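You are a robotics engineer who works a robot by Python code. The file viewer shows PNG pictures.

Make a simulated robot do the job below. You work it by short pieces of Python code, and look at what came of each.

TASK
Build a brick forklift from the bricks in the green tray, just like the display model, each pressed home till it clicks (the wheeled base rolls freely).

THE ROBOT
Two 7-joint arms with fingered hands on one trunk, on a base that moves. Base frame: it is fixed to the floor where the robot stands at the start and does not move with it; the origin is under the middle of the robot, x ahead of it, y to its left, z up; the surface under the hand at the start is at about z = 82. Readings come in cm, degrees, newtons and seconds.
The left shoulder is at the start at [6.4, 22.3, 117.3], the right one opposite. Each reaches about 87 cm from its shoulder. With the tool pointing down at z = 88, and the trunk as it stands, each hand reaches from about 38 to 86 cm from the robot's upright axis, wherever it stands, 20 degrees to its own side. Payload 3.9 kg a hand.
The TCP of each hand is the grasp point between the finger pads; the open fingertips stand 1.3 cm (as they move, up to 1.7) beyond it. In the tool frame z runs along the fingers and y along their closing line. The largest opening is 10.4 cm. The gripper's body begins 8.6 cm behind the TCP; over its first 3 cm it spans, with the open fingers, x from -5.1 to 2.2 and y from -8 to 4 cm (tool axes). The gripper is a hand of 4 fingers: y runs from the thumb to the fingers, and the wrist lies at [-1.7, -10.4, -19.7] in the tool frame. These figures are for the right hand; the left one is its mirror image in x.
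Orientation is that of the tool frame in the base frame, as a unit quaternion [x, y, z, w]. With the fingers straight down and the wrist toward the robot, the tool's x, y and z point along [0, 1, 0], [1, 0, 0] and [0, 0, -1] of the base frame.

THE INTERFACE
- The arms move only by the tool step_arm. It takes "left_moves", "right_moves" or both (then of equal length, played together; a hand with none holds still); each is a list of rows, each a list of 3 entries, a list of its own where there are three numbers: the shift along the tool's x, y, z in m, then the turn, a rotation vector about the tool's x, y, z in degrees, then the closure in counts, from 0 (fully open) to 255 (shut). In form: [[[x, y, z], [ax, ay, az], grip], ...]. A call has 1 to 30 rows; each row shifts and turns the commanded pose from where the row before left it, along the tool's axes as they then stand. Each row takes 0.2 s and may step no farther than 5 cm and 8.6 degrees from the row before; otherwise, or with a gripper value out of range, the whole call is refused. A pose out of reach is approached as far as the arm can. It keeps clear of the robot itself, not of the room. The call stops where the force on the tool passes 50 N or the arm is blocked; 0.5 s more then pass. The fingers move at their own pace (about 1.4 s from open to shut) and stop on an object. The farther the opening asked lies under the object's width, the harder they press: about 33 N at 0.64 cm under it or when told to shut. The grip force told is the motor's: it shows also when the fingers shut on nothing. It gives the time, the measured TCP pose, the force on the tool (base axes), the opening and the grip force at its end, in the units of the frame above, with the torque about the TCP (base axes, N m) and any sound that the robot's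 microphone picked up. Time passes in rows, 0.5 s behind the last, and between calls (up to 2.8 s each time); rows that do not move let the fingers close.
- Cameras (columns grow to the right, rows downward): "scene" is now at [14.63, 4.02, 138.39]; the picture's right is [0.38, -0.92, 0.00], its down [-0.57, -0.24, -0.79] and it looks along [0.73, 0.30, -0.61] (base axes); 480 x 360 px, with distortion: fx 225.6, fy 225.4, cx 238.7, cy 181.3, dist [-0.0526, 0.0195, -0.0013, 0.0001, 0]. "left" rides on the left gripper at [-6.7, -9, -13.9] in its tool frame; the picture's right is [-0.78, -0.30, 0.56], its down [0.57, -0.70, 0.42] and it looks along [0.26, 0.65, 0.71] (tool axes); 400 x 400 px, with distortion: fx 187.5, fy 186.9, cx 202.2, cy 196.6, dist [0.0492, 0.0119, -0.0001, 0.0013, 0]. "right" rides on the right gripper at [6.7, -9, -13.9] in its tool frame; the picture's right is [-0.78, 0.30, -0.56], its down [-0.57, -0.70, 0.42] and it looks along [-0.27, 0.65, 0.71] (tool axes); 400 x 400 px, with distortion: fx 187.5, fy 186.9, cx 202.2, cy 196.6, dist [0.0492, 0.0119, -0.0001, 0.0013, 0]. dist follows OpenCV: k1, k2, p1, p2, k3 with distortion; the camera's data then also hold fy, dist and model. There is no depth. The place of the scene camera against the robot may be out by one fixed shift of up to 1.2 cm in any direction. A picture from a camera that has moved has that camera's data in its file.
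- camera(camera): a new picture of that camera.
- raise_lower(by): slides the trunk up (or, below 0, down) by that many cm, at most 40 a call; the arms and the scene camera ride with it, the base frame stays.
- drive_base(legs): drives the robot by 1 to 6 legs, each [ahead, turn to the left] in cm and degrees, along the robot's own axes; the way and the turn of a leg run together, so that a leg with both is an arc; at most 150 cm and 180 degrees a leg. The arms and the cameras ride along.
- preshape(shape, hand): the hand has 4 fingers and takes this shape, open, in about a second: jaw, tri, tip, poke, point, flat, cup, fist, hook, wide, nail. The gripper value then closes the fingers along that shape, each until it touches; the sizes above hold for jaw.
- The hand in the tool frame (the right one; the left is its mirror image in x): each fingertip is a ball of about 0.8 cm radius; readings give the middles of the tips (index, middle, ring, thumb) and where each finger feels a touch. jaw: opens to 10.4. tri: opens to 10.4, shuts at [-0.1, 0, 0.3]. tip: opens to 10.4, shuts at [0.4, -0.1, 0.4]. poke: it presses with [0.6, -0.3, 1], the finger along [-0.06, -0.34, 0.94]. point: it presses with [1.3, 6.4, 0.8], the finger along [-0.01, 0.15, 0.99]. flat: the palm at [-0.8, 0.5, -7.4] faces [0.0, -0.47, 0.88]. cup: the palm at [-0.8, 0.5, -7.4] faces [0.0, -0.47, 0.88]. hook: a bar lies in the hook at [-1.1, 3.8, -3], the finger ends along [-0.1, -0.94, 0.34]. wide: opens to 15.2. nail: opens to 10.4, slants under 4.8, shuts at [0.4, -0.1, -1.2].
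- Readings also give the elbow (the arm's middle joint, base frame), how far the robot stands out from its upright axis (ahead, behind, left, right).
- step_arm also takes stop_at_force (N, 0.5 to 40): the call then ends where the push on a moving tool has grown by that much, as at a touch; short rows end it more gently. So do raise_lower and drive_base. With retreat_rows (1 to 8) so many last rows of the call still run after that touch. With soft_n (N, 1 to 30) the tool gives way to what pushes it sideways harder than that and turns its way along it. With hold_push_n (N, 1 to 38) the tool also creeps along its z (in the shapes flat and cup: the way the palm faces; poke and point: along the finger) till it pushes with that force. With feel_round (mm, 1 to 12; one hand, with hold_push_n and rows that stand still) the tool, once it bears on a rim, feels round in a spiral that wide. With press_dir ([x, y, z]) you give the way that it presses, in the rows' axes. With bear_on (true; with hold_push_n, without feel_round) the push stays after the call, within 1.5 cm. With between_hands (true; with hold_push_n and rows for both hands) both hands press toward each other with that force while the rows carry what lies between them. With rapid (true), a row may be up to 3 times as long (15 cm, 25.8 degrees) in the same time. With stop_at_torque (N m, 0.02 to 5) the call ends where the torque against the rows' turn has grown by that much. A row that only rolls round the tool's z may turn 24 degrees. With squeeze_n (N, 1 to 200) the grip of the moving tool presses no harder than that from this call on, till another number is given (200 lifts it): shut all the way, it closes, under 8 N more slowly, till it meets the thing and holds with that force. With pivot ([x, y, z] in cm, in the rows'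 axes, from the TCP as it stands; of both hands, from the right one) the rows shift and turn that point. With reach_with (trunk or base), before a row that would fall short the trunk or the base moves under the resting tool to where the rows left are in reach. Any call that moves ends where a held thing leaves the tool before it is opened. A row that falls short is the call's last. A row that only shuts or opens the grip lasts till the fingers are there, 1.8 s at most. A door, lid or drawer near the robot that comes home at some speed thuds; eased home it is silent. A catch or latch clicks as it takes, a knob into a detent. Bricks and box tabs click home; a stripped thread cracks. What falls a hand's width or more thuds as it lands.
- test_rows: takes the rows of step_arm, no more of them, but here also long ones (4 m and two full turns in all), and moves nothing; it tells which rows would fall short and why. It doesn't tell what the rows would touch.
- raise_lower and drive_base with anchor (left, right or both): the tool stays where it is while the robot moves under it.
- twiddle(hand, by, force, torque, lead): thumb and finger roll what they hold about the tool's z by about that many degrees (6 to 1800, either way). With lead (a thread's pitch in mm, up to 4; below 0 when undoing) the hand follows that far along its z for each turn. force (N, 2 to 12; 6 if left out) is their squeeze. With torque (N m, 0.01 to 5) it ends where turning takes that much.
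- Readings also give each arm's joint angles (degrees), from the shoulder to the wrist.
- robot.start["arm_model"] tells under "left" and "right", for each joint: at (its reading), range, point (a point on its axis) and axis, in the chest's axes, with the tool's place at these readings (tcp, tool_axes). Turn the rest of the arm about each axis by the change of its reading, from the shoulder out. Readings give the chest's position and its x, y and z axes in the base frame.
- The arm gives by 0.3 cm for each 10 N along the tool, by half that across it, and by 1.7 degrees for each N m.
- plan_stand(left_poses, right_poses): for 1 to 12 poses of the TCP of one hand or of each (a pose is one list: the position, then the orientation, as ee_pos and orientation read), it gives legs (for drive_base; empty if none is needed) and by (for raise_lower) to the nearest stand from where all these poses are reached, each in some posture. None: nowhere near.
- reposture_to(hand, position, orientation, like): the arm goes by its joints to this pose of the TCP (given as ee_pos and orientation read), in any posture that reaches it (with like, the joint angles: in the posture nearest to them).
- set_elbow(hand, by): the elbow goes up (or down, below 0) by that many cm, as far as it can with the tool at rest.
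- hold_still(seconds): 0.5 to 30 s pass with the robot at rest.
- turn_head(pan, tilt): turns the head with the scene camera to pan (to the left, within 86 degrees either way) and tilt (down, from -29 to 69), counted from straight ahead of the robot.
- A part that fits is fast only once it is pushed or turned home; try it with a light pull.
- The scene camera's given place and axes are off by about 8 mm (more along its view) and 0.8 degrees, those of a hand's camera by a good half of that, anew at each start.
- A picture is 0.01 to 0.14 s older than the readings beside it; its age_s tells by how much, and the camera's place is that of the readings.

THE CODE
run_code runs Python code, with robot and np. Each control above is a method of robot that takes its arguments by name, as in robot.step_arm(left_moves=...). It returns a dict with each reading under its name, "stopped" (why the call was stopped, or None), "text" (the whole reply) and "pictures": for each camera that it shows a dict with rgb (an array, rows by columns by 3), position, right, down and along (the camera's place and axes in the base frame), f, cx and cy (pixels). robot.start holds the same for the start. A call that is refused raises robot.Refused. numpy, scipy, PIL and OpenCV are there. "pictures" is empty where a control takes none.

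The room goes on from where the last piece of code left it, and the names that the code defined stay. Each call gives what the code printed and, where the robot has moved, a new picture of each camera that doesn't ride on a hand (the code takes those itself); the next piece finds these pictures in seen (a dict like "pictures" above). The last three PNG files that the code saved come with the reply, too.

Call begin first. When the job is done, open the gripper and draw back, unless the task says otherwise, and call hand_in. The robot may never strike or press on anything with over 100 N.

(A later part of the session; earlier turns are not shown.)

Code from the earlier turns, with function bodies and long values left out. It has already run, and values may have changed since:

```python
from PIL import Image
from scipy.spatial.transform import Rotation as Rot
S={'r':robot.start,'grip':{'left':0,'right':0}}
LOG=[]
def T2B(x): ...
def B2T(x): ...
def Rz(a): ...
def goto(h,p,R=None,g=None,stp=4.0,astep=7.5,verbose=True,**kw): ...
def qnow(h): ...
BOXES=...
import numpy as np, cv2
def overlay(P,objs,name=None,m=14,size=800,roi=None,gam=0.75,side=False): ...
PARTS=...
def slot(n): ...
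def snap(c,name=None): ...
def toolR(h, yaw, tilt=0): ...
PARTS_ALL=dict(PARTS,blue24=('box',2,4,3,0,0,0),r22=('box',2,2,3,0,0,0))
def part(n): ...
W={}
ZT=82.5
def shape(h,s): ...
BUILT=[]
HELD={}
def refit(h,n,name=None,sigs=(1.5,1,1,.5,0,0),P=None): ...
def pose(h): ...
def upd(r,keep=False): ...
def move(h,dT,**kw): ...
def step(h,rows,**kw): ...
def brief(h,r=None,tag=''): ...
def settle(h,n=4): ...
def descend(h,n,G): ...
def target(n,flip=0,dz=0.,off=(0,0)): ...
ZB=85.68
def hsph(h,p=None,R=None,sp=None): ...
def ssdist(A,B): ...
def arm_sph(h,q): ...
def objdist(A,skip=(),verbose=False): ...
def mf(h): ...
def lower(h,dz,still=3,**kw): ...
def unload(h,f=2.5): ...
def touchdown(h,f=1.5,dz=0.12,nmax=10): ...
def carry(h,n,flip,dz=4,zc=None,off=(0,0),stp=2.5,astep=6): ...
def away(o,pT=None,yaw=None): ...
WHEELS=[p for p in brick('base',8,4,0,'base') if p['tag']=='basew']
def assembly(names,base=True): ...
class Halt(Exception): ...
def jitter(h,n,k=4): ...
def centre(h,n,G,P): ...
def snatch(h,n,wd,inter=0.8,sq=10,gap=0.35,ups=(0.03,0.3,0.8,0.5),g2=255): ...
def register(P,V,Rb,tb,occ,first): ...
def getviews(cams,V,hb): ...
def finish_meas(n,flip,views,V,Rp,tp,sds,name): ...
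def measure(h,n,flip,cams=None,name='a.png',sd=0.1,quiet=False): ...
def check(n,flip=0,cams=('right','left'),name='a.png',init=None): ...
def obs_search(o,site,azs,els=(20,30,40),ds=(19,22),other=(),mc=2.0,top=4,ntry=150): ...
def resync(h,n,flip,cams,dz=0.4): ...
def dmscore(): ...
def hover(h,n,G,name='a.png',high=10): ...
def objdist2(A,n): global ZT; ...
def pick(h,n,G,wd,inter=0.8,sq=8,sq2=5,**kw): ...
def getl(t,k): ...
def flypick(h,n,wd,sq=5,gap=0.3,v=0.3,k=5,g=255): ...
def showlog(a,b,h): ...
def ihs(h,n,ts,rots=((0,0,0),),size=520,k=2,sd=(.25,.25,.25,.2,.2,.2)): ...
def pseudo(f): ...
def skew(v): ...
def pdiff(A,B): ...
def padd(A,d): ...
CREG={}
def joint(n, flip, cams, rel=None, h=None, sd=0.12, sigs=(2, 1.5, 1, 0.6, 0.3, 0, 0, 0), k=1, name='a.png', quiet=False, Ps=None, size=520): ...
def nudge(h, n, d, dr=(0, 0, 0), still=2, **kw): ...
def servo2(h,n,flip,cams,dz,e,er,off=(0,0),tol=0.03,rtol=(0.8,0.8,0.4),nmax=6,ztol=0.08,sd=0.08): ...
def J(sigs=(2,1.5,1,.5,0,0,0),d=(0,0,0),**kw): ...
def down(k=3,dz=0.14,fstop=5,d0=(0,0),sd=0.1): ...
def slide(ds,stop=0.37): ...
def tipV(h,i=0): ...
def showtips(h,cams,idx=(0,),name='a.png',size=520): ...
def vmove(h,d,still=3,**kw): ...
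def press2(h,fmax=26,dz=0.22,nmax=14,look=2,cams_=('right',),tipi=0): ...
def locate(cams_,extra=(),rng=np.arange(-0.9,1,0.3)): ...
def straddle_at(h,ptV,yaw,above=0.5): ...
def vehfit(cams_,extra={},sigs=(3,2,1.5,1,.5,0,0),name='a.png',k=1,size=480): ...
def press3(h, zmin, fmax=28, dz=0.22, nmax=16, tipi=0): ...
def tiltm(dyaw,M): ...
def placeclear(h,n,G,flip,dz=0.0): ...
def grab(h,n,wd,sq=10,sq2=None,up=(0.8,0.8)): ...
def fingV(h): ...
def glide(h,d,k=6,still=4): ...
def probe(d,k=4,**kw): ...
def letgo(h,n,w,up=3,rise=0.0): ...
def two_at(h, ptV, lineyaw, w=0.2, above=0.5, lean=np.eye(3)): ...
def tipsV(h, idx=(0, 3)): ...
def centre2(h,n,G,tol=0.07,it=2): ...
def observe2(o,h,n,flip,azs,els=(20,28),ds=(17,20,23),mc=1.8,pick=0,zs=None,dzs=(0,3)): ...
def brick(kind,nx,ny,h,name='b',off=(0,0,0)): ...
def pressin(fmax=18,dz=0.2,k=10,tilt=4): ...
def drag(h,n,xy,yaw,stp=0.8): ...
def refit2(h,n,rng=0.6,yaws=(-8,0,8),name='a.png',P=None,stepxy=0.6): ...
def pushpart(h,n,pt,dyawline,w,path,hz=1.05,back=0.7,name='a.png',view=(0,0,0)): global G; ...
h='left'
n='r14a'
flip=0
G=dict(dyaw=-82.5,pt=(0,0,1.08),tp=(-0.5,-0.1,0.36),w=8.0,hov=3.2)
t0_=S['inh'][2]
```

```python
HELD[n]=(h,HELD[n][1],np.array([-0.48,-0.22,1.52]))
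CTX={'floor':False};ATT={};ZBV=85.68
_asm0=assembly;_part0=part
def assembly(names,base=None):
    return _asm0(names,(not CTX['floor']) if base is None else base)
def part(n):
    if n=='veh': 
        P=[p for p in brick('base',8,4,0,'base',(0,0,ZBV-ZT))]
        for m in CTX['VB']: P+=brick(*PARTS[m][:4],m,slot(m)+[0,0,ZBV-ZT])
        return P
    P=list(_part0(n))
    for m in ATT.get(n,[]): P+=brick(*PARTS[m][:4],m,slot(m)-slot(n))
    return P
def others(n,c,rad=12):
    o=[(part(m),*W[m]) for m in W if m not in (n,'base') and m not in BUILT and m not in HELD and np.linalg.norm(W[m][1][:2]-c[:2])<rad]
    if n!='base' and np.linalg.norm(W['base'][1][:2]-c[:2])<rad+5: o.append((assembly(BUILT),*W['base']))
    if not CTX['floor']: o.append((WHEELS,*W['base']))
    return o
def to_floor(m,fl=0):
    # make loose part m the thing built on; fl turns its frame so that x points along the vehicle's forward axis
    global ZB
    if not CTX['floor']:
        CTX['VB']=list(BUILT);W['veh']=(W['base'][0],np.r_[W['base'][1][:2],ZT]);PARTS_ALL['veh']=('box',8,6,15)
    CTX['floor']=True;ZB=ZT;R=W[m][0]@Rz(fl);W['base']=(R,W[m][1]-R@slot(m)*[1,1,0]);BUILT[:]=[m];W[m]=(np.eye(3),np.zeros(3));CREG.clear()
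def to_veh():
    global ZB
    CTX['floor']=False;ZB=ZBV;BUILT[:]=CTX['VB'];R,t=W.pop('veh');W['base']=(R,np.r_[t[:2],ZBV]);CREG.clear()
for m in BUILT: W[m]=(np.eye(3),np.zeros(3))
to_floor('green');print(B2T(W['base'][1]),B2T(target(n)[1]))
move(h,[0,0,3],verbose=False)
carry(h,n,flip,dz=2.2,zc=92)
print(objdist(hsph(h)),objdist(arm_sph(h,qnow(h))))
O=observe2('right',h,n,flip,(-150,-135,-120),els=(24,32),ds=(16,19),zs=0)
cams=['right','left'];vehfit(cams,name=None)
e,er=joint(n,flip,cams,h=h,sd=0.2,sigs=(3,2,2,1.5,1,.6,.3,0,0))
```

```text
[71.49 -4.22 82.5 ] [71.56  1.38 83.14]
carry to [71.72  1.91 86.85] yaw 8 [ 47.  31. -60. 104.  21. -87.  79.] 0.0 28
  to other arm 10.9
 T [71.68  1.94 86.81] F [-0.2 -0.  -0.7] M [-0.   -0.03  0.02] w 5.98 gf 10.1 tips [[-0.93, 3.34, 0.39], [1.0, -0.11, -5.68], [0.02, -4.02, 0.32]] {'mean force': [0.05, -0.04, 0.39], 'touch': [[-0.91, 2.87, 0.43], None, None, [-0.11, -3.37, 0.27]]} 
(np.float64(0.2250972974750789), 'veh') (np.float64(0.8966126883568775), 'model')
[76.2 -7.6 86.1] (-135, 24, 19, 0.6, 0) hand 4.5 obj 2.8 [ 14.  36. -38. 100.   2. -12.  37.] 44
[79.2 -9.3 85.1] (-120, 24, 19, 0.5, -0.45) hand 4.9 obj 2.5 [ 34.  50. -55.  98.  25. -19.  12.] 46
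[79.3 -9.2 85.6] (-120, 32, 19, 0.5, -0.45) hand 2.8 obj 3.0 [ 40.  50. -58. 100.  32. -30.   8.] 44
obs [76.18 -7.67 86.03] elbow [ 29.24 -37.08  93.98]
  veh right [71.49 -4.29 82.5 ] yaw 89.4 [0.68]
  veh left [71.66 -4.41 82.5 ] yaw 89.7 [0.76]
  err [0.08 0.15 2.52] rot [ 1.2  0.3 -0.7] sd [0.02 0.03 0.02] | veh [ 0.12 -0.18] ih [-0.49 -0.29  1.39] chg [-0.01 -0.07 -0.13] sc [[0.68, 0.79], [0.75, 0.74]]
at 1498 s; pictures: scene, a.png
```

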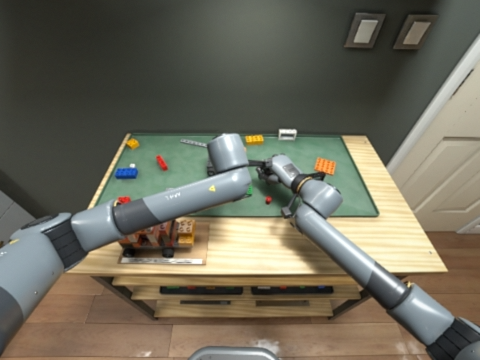

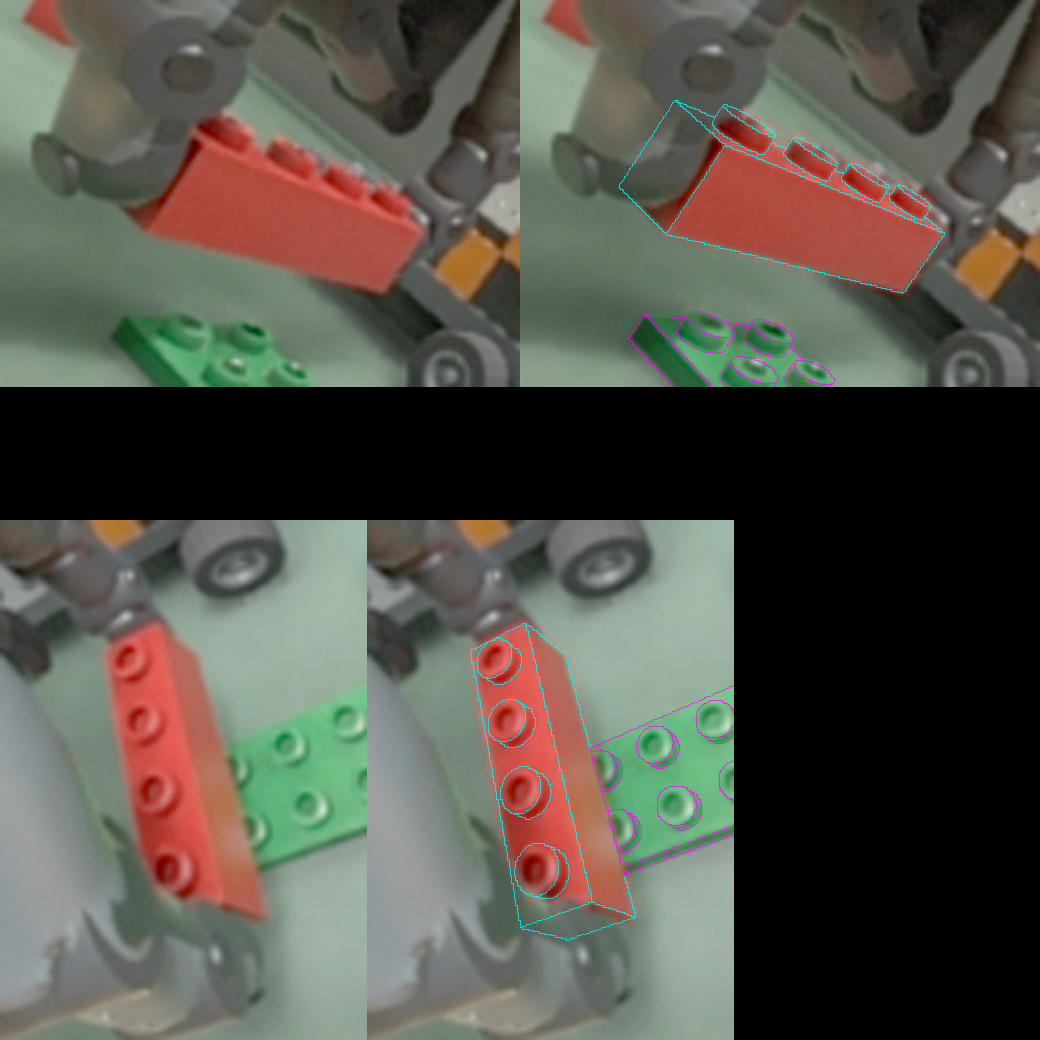

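```python
A=arm_sph(h,qnow(h));print(np.c_[B2T(A[:,:3]),A[:,3]].round(1)); print(BOXES)
r=upd(robot.set_elbow(hand='left',by=6));print(r['stopped'],r['left_joint angles'],B2T(r['left_elbow']))
A=arm_sph(h,qnow(h));print(objdist(A),ssdist(np.r_[hsph(h),A],np.r_[hsph('right'),arm_sph('right',qnow('right'))]));brief(h)
```

```text
[[ 43.3  31.6 101.3   5.5]
 [ 46.3  26.7 102.2   5.5]
 [ 49.4  21.9 103.1   5.5]
 [ 52.4  17.  104.    5.5]
 [ 55.4  12.1 105.    5.5]
 [ 58.5   7.2 105.9   5.5]
 [ 61.5   2.3 106.8   5.5]]
{'table': ([47, -52, 0], [110, 46, 83]), 'tray': ([60, -40, 0], [100, 42, 88]), 'model': ([48, 9, 0], [58, 30, 96]), 'wall': ([103, -200, 0], [200, 200, 300])}
None [58.3, 38.9, -72.7, 105.5, 30.3, -81.9, 89.4] [ 45.78  33.99 107.29]
(np.float64(5.363409585163103), 'model') 5.633190564015614
 T [71.67  1.91 86.83] F [-0.7 -0.2 -0.7] M [0.02 0.   0.01] w 5.94 gf 9.7 tips [[-1.05, 3.37, 0.43], [1.0, -0.11, -5.68], [-0.07, -4.06, 0.35]] {'touch': [[-0.92, 2.89, 0.39], None, None, [-0.17, -3.46, 0.27]]}
at 1499 s; pictures: scene
```

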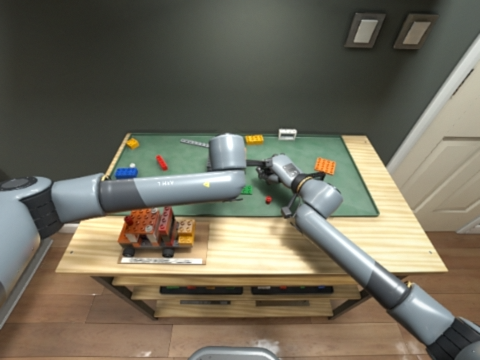

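```python
_step0=step
def modelgap(h='left'):
    A=np.r_[arm_sph(h,qnow(h)),hsph(h)];X=B2T(A[:,:3]);lo,hi=BOXES['model'];return (np.linalg.norm(np.maximum(np.maximum(np.array(lo)-X,X-np.array(hi)),0),axis=1)-A[:,3]).min()
def step(h,rows,**kw):
    r=_step0(h,rows,**kw);g=modelgap(h)
    if g<2.0: print('  !! model gap %.1f'%g)
    if g<0.3: raise Halt('near the display model')
    return r
e,er=joint(n,flip,cams,rel=S['rel'],h=h,sd=0.1,name=None)
e,er=servo2(h,n,flip,cams,0.9,e,er,tol=0.1,nmax=2,ztol=0.2)
e,er=servo2(h,n,flip,cams,0.52,e,er,tol=0.03,nmax=6,rtol=(0.6,1.0,0.5));print(modelgap())
```

```text
err [0.03 0.14 2.55] rot [ 1.   0.  -0.6] sd [0.02 0.03 0.02] | veh [ 0.   -0.01] ih [-0.51 -0.29  1.39] chg [-0.02  0.   -0.01] sc [[0.68, 0.79], [0.75, 0.73]]
  err [0.04 0.1  1.  ] rot [ 0.1 -0.1  0.4] sd [0.02 0.02 0.02] | veh [-0.01 -0.02] ih [-0.52 -0.31  1.35] chg [-0.02 -0.02 -0.03] sc [[0.65, 0.73], [0.75, 0.73]]
  err [-0.04  0.03  0.57] rot [ 0.2 -0.5 -0.1] sd [0.02 0.02 0.02] | veh [-0.   -0.01] ih [-0.53 -0.33  1.32] chg [-0.   -0.03 -0.03] sc [[0.68, 0.72], [0.76, 0.73]]
  err [-0.04  0.03  0.56] rot [ 0.3 -0.4 -0.1] sd [0.02 0.02 0.02] | veh [-0.01  0.01] ih [-0.54 -0.35  1.3 ] chg [-0.01 -0.02 -0.02] sc [[0.68, 0.72], [0.76, 0.73]]
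  err [-0.    0.02  0.5 ] rot [ 0.4 -0.6  0.1] sd [0.02 0.02 0.02] | veh [ 0.01 -0.01] ih [-0.54 -0.36  1.28] chg [-0.   -0.02 -0.02] sc [[0.68, 0.73], [0.75, 0.72]]
3.4076007853235666
at 1503 s; pictures: scene, a.png
```

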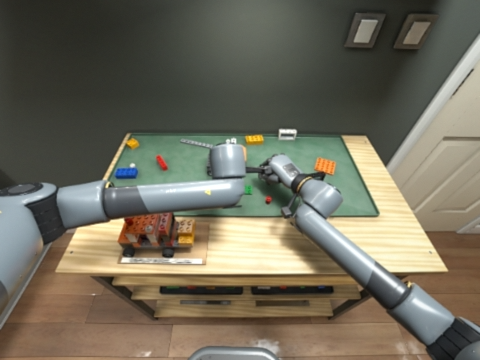

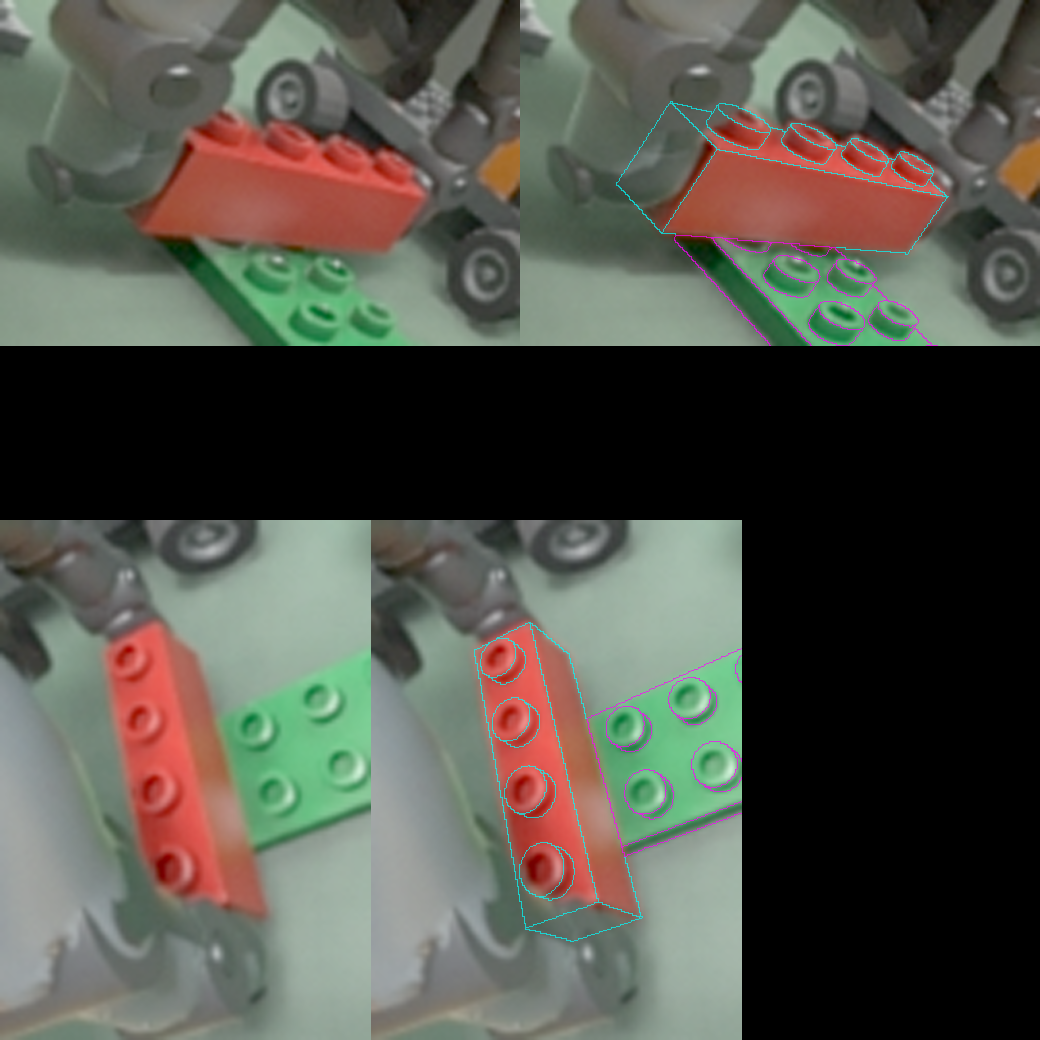

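```python
e,er=down(4,0.12,2.5)
```

```text
F [-0.   0.1  0.2] w 5.94 touch z [0.36, 0.29]   err [0.05 0.02 0.4 ] rot [ 0.3 -0.7  0.1] sd [0.02 0.02 0.02] | veh [-0.05 -0.03] ih [-0.53 -0.36  1.27] chg [ 0.   -0.   -0.02] sc [[0.68, 0.71], [0.76, 0.72]]
 F [0.2 0.1 2.1] w 5.94 touch z [0.43, 0.33]   err [0.06 0.02 0.38] rot [ 0.4 -0.5  0.1] sd [0.02 0.02 0.02] | veh [-0.01  0.01] ih [-0.53 -0.36  1.26] chg [ 0.   -0.   -0.01] sc [[0.68, 0.7], [0.76, 0.73]]
 F [0.2 0.1 3.5] w 5.98 touch z [0.42, 0.25]   err [0.06 0.01 0.35] rot [ 0.1 -0.8  0.3] sd [0.02 0.02 0.02] | veh [ 0.01 -0.  ] ih [-0.54 -0.36  1.25] chg [-0.01  0.   -0.  ] sc [[0.68, 0.69], [0.76, 0.72]]
at 1506 s; pictures: scene, a.png
```

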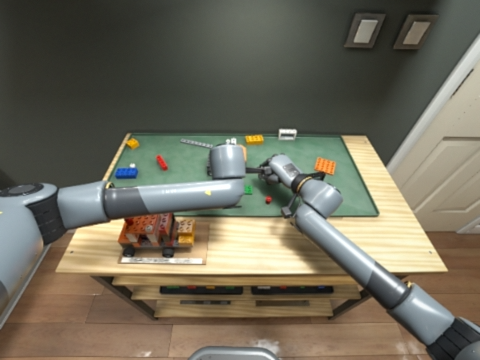

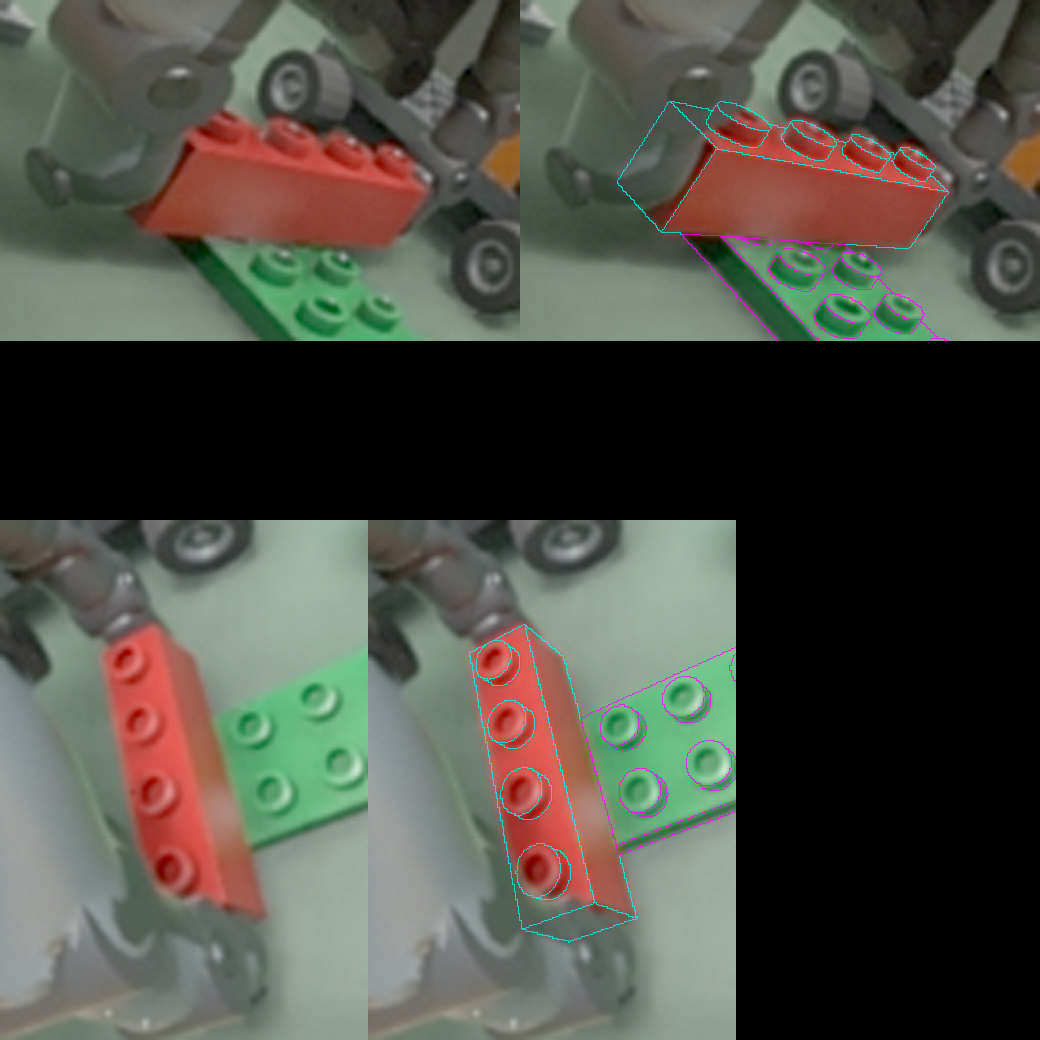

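```python
e,er=pressin(fmax=8,dz=0.15,k=5)
```

```text
F [0.5 0.4 5.5] w 5.98 touch z [0.35, 0.32]   err [0.06 0.01 0.33] rot [-0.  -0.8  0.2] sd [0.02 0.02 0.02] | veh [ 0.   -0.01] ih [-0.54 -0.37  1.23] chg [ 0.   -0.01 -0.02] sc [[0.69, 0.7], [0.76, 0.72]]
 F [ 0.7 -0.2  5.3] w 5.98 touch z [0.35, 0.37]   err [0.06 0.02 0.18] rot [ 0.  -0.6  0.2] sd [0.02 0.02 0.02] | veh [ 0.02 -0.03] ih [-0.54 -0.37  1.23] chg [0.   0.   0.01] sc [[0.69, 0.7], [0.76, 0.72]]
  EXTRA {'heard': 'click'}
 F [0.7 0.1 5.2] w 5.98 touch z [0.35, 0.27] click  err [ 0.07 -0.    0.02] rot [ 0.1 -1.2  0.3] sd [0.02 0.02 0.02] | veh [-0.02  0.04] ih [-0.52 -0.35  1.25] chg [0.02 0.02 0.01] sc [[0.7, 0.7], [0.76, 0.7]]
at 1510 s; pictures: scene, a.png
```

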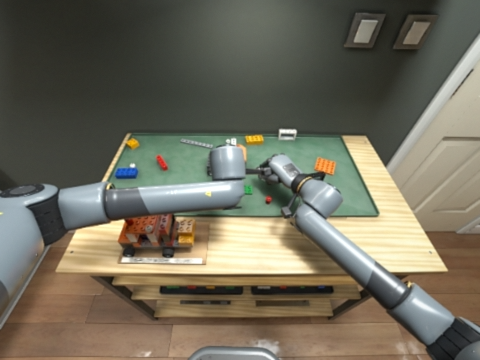

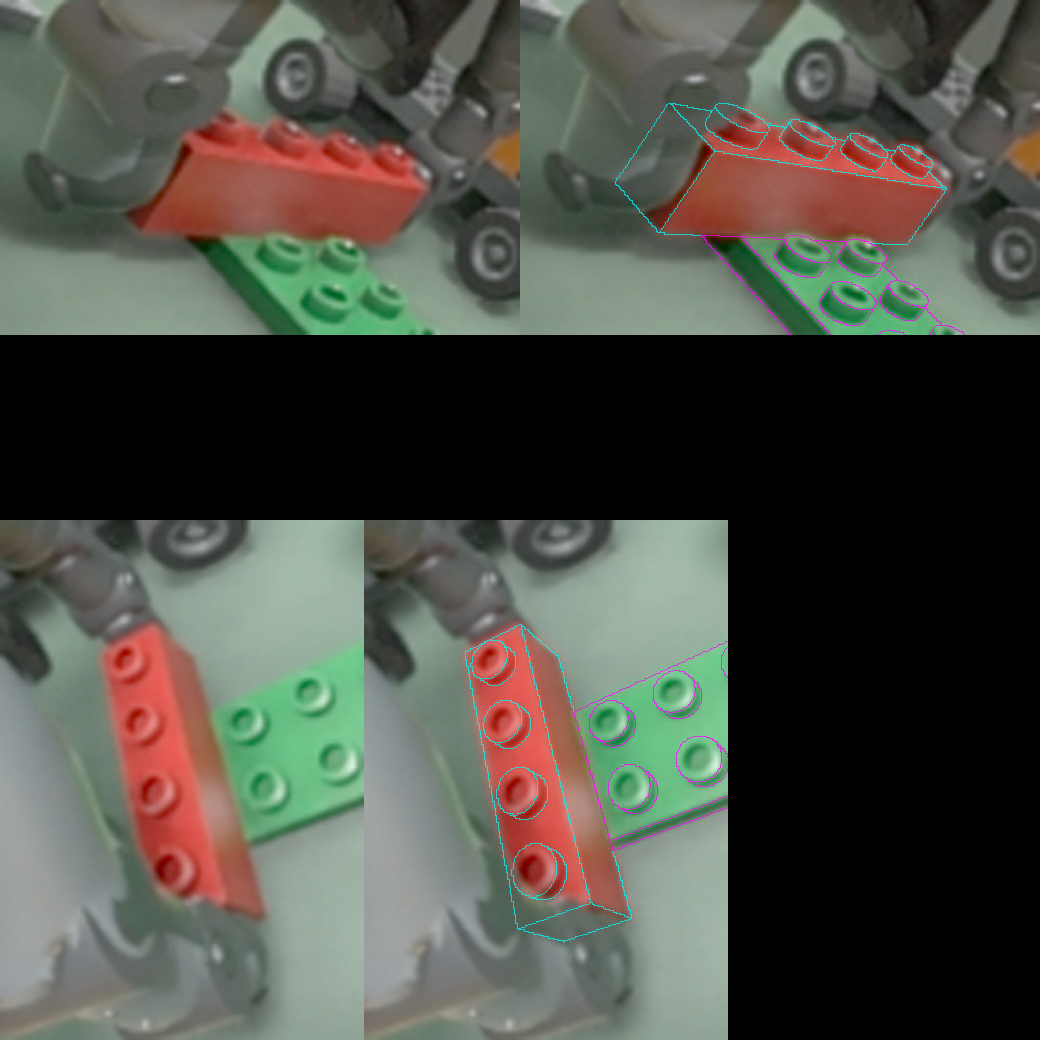

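```python
k0=len(LOG);unload(h,0.5);lower(h,-0.8,still=4);move(h,[0,0,3],stp=1.5,verbose=False);settle(h,2);brief(h);print([getl(t,'heard') for t in LOG[k0:] if getl(t,'heard')])
ATT['r14a']=['green'];W.pop('green')
W['g_l'],W['g_r']=W['g_r'],W['g_l'];to_floor('g_l');print(B2T(target(n)[1]))
G=dict(G,dyaw=-82.5)
Image.fromarray(ihs(h,n,[HELD[n][2]],sd=(.15,.2,.2,.05,.1,.05))).save('b.png')
goto('right',pose('right')[0]+T2B([0,-3,7]),verbose=False,stop_at_force=5)
carry(h,n,flip,dz=5,zc=92);print(modelgap(),B2T(S['r']['left_elbow']),qnow(h))
vehfit(['left'])
```

```text
T [71.99  1.84 84.33] F [ 0.2 -0.5  0.5] M [-0.01 -0.01  0.01] w 6.06 gf 9.7 tips [[-1.04, 3.36, 0.39], [1.0, -0.11, -5.68], [0.06, -3.98, 0.36]] {'mean force': [-0.42, -0.51, 0.82], 'touch': [[-0.93, 2.99, 0.38], None, None, [-0.13, -3.35, 0.27]]} 
 T [71.9   1.87 88.02] F [-0.2 -0.3 -0.6] M [0.03 0.01 0.01] w 5.86 gf 10.5 tips [[-1.04, 3.36, 0.39], [1.0, -0.11, -5.68], [-0.05, -4.02, 0.28]] {'mean force': [0.21, 0.19, -0.12], 'touch': [[-0.9, 2.96, 0.33], None, None, [-0.24, -3.34, 0.32]]} 
[]
[72.86 17.01 83.14]
  ih 0.71 [-0.63 -0.39  1.17] [0.4 1.2 0.1] z 87.03
carry to [73.18 17.69 89.3 ] yaw 6 [ 46.  62. -59. 115.  35. -70.  74.] 0.0 29
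  to other arm 19.4
 T [73.22 17.74 89.3 ] F [ 0.5 -0.5  0.1] M [ 0.01 -0.01 -0.02] w 5.99 gf 9.8 tips [[-1.04, 3.36, 0.39], [1.0, -0.11, -5.68], [0.03, -4.04, 0.29]] {'mean force': [-0.14, -0.14, -0.1], 'touch': [[-0.91, 2.94, 0.44], None, None, [-0.03, -3.39, 0.18]]} 
6.89273254520457 [ 38.42  44.38 111.13] [ 48.2  63.9 -62.9 115.8  34.6 -68.   76.4]
  veh left [72.79 11.35 82.5 ] yaw 88.0 [0.84]
at 1522 s; pictures: scene, b.png, a.png
```

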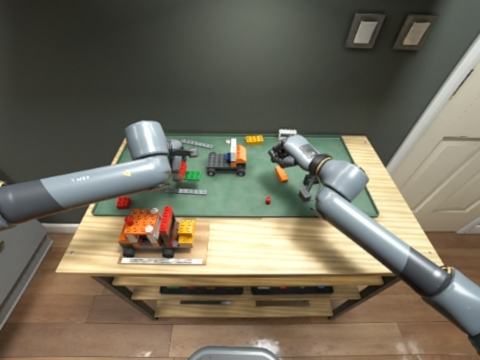

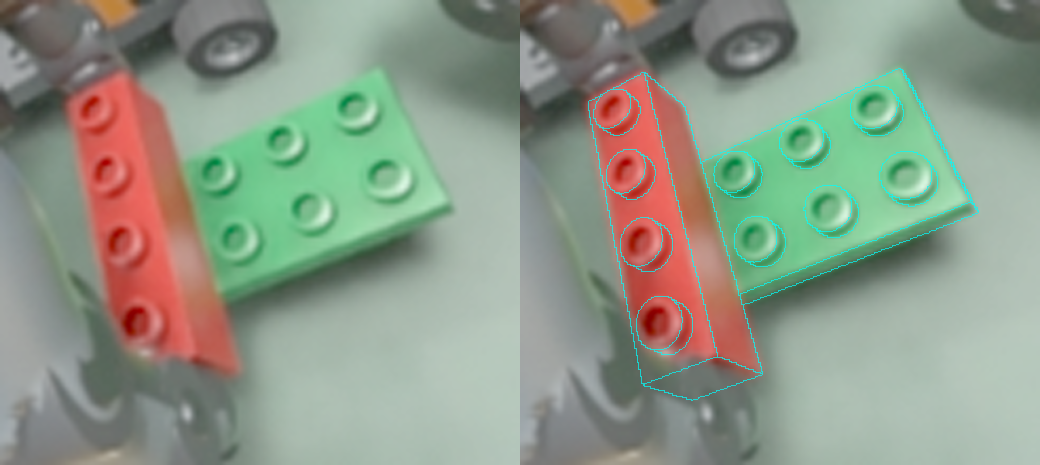

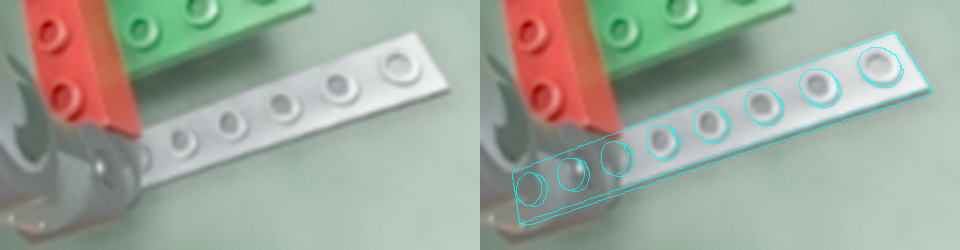

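```python
r=upd(robot.set_elbow(hand='left',by=4));print(modelgap(),r['left_joint angles'])
O=observe2('right',h,n,flip,(-150,-135,-120),els=(24,32),ds=(17,20,23),zs=0)
cams=['right','left'];vehfit(cams,name=None)
e,er=joint(n,flip,cams,h=h,sd=0.15,sigs=(3,2,2,1.5,1,.6,.3,0,0),name=None)
e,er=servo2(h,n,flip,cams,1.4,e,er,off=(0,-0.15),tol=0.1,nmax=2,ztol=0.2);print(modelgap())
```

```text
6.8134472555841405 [60.7, 68.9, -77.3, 117.0, 37.8, -62.5, 83.5]
[75.2  6.6 89.9] (-135, 24, 23, 0.6, 0) hand 2.7 obj 2.5 [ 21.  20. -45.  98. -12. -22.  29.] 43
[74.7  8.7 91.1] (-135, 24, 23, 0.55, 0.45) hand 3.4 obj 1.9 [ 14.  12. -38.  92.   2.  -1.  30.] 35
[75.9  7.3 90.7] (-135, 32, 23, 0.6, 0) hand 2.5 obj 1.9 [ 31.  25. -50.  99.  -1. -33.  30.] 45
obs [75.18  6.58 89.97] elbow [ 33.23 -29.36  92.38]
  veh right [72.67 11.4  82.5 ] yaw 87.9 [0.71]
  veh left [72.8  11.35 82.5 ] yaw 88.1 [0.83]
  err [0.09 0.03 4.95] rot [-0.1 -0.  -1.1] sd [0.02 0.02 0.02] | veh [-0.07  0.06] ih [-0.59 -0.36  1.24] chg [0.03 0.03 0.07] sc [[0.74, 0.74], [0.83, 0.73]]
  err [-0.03 -0.08  1.61] rot [-0.4  0.6  0.9] sd [0.01 0.01 0.02] | veh [ 0.06 -0.08] ih [-0.64 -0.36  1.24] chg [-0.05  0.   -0.  ] sc [[0.68, 0.72], [0.83, 0.73]]
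  err [ 0.08 -0.17  1.4 ] rot [-0.  -0.3 -0.5] sd [0.01 0.01 0.02] | veh [-0.04  0.05] ih [-0.61 -0.35  1.23] chg [ 0.03  0.01 -0.01] sc [[0.7, 0.72], [0.83, 0.73]]
4.7112918312904934
at 1536 s; pictures: scene, a.png
```

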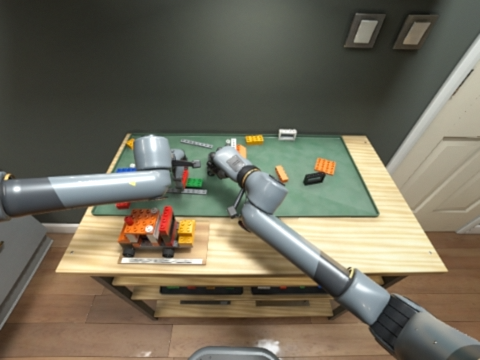

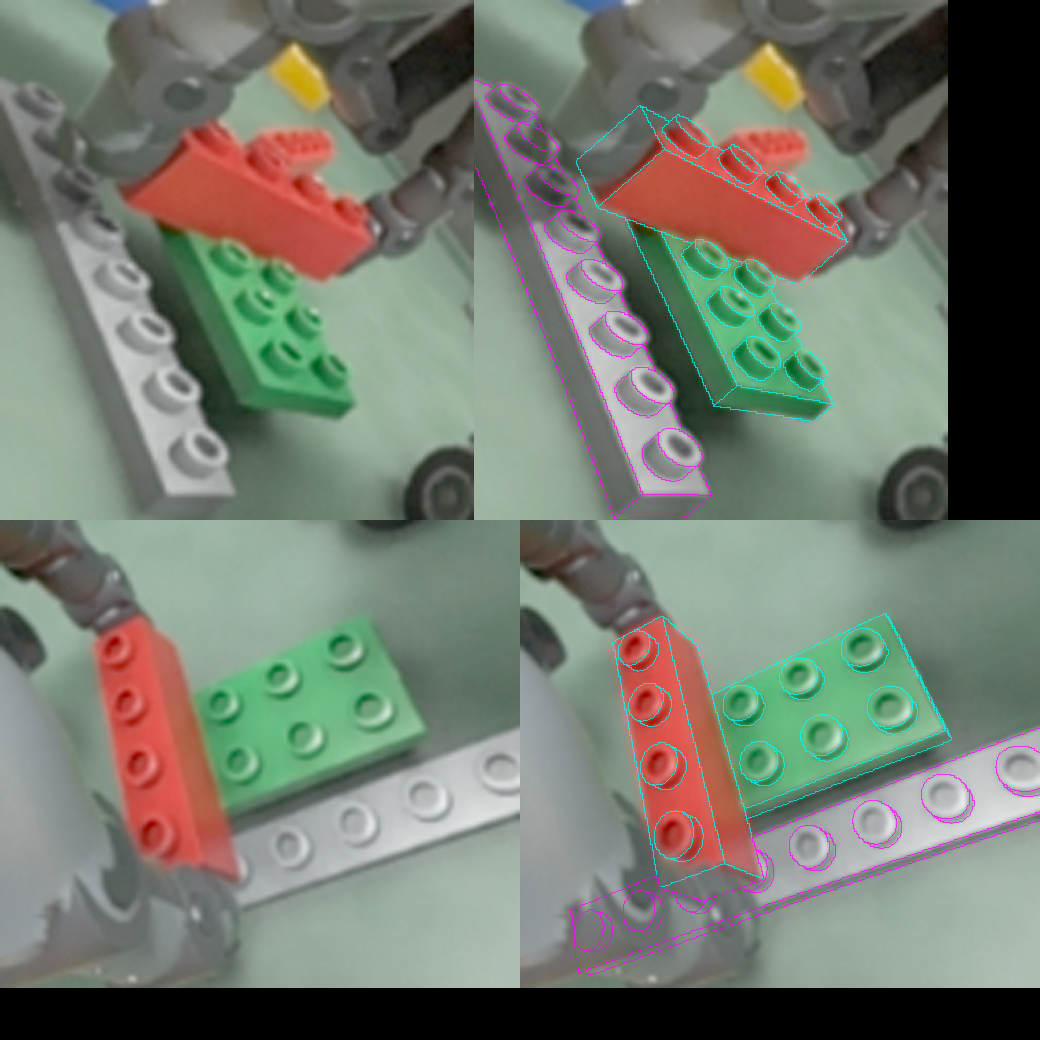

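```python
e,er=servo2(h,n,flip,cams,0.5,e,er,off=(0,-0.12),tol=0.035,nmax=6,rtol=(0.6,0.6,0.5))
e,er=probe([-e[0]*0.7,-e[1]+0.12,0],k=6)
```

```text
err [-0.01 -0.1   0.55] rot [ 0.2 -0.2 -0.6] sd [0.01 0.01 0.01] | veh [-0.02  0.02] ih [-0.61 -0.37  1.22] chg [-0.01 -0.01 -0.02] sc [[0.72, 0.71], [0.83, 0.74]]
  err [-0.09 -0.13  0.51] rot [ 0.2 -0.2  0.3] sd [0.01 0.01 0.01] | veh [-0.    0.01] ih [-0.61 -0.36  1.22] chg [0.   0.01 0.  ] sc [[0.75, 0.7], [0.83, 0.73]]
  err [ 0.11 -0.05  0.47] rot [ 0.1 -0.4 -0.6] sd [0.01 0.01 0.02] | veh [-0.03  0.06] ih [-0.53 -0.37  1.24] chg [ 0.09 -0.01  0.02] sc [[0.74, 0.68], [0.82, 0.73]]
  err [-0.05 -0.09  0.46] rot [-0.1 -0.5  0.4] sd [0.01 0.01 0.01] | veh [ 0.02 -0.02] ih [-0.58 -0.37  1.23] chg [-0.05  0.   -0.01] sc [[0.73, 0.7], [0.83, 0.74]]
  err [ 0.07 -0.12  0.5 ] rot [-0.2  0.1 -0.1] sd [0.01 0.01 0.01] | veh [-0.03  0.04] ih [-0.58 -0.36  1.23] chg [-0.    0.01 -0.  ] sc [[0.74, 0.71], [0.82, 0.74]]
  err [-0.03 -0.14  0.49] rot [-0.1  0.  -0. ] sd [0.01 0.01 0.01] | veh [ 0.03 -0.03] ih [-0.58 -0.36  1.24] chg [0.   0.   0.01] sc [[0.73, 0.7], [0.83, 0.73]]
[np.float64(0.01894027890665484), np.float64(0.2587831869652728), 0] F [-0.2  0.  -0. ] w 5.98   err [-0.02  0.05  0.54] rot [-0.1  0.1  0.1] sd [0.01 0.01 0.01] | veh [-0.    0.05] ih [-0.59 -0.35  1.24] chg [-0.01  0.01  0.  ] sc [[0.73, 0.7], [0.83, 0.74]]
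at 1544 s; pictures: scene, a.png
```

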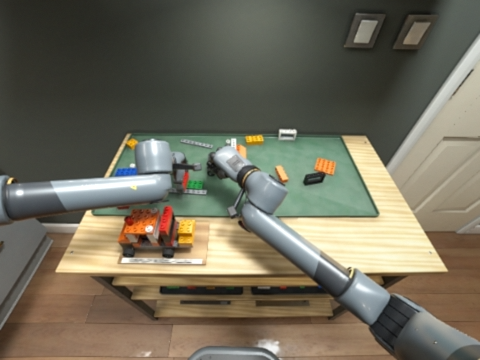

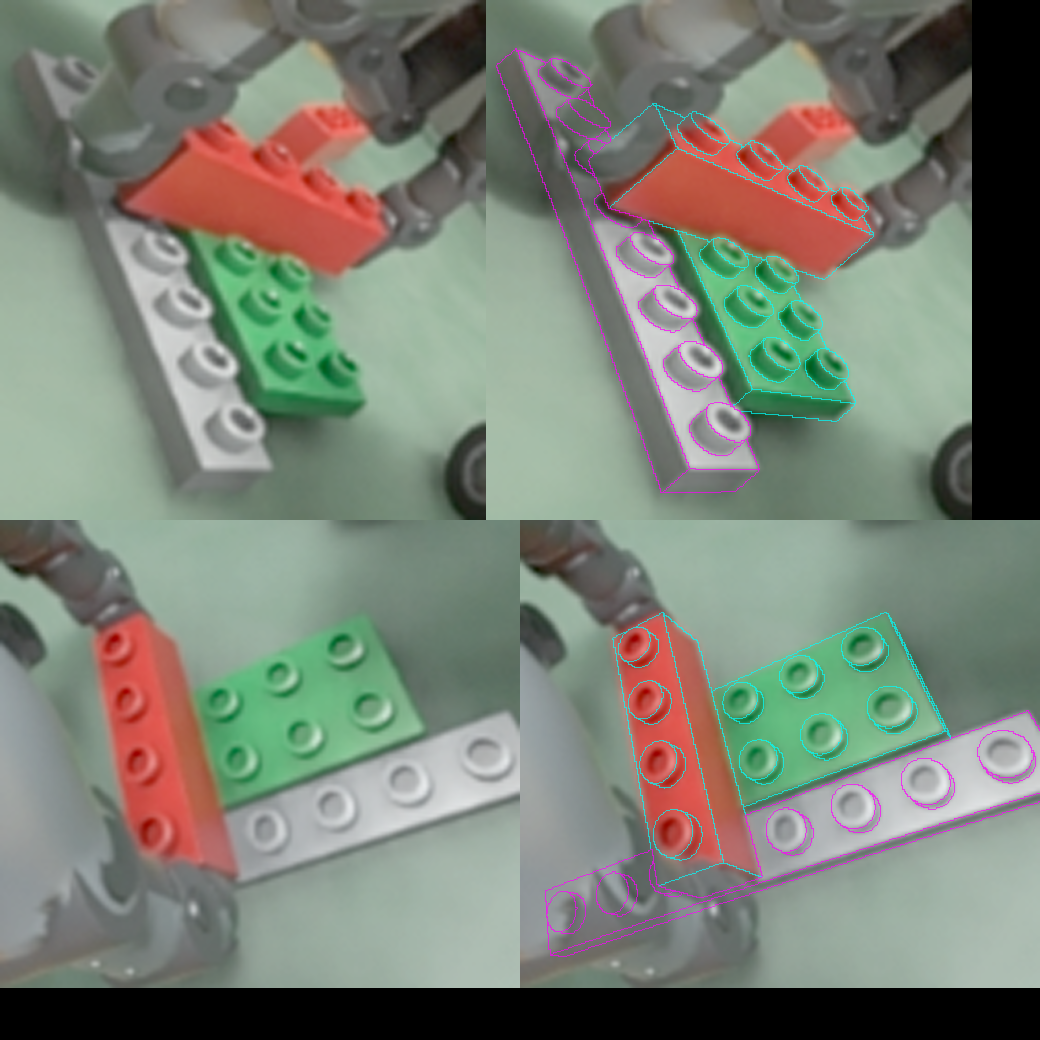

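```python
e,er=probe([0.02,0.08,-0.22],k=6,name=None)
e,er=pressin(fmax=5,dz=0.13,k=6,tilt=2.5)
```

```text
[0.02, 0.08, -0.22] F [-0.8 -1.3  1.8] w 5.9   err [ 0.05 -0.    0.31] rot [0.4 1.3 0.9] sd [0.01 0.01 0.01] | veh [-0.02  0.09] ih [-0.66 -0.33  1.21] chg [-0.08  0.02 -0.02] sc [[0.75, 0.71], [0.83, 0.75]]
 F [-0.5 -0.1  1.6] w 5.98 touch z [0.4, 0.27]   err [ 0.01 -0.01  0.27] rot [0.5 2.7 0.2] sd [0.01 0.01 0.01] | veh [ 0.02 -0.01] ih [-0.64 -0.34  1.21] chg [ 0.02 -0.01 -0.  ] sc [[0.75, 0.72], [0.84, 0.74]]
at 1547 s; pictures: scene, a.png
```

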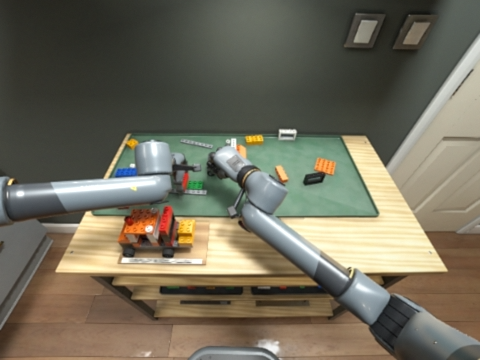

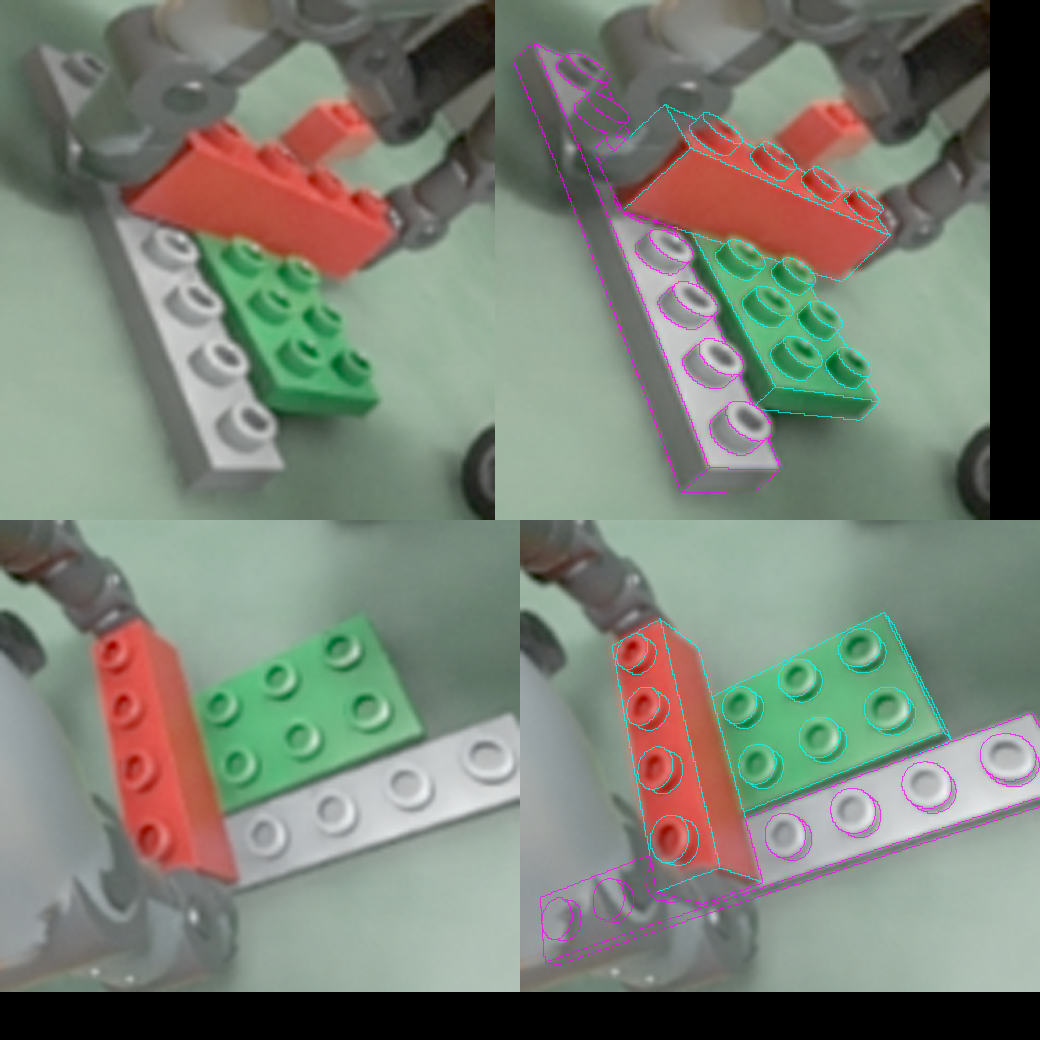

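```python
def level_press(fmax=6,dz=0.12,k=6,gain=0.7,tol=0.6):
    e,er=S['rel'][1]-slot(n),np.degrees(Rot.from_matrix(S['rel'][0]@Rz(flip).T).as_rotvec())
    for i in range(k):
        dr=-er*gain*(np.abs(er)>tol)*[1,1,0];dr=np.clip(dr,-2,2)
        r=nudge(h,n,[0,0,-dz],dr,still=4);F=W['base'][0].T@T2B(mf(h))
        print(' F',F.round(1),'dr',dr.round(1),'w',r[h+'_gripper_width'],r.get('heard',''),end='')
        e,er=J(sigs=(1.5,1,.5,0,0,0),sd=0.1)
        if r.get('heard') or F[2]>fmax or np.abs(er).max()>6 or np.abs(e[:2]).max()>0.22 or r['stopped']: break
    return e,er
e,er=level_press(fmax=6)
```

```text
F [-0.6  0.   1.9] dr [-0.  -1.9 -0. ] w 5.98   err [-0.01  0.01  0.24] rot [ 0.9  0.4 -0.1] sd [0.01 0.01 0.01] | veh [-0.01  0.01] ih [-0.6  -0.36  1.18] chg [ 0.04 -0.02 -0.03] sc [[0.74, 0.69], [0.83, 0.74]]
  EXTRA {'heard': 'click'}
 F [0.  0.9 2.5] dr [-0.6 -0.   0. ] w 6.02 click  err [0.01 0.02 0.04] rot [ 0.2 -0.2  0.8] sd [0.01 0.01 0.01] | veh [-0.02  0.03] ih [-0.63 -0.38  1.17] chg [-0.03 -0.02 -0.01] sc [[0.78, 0.72], [0.84, 0.74]]
at 1549 s; pictures: scene, a.png
```

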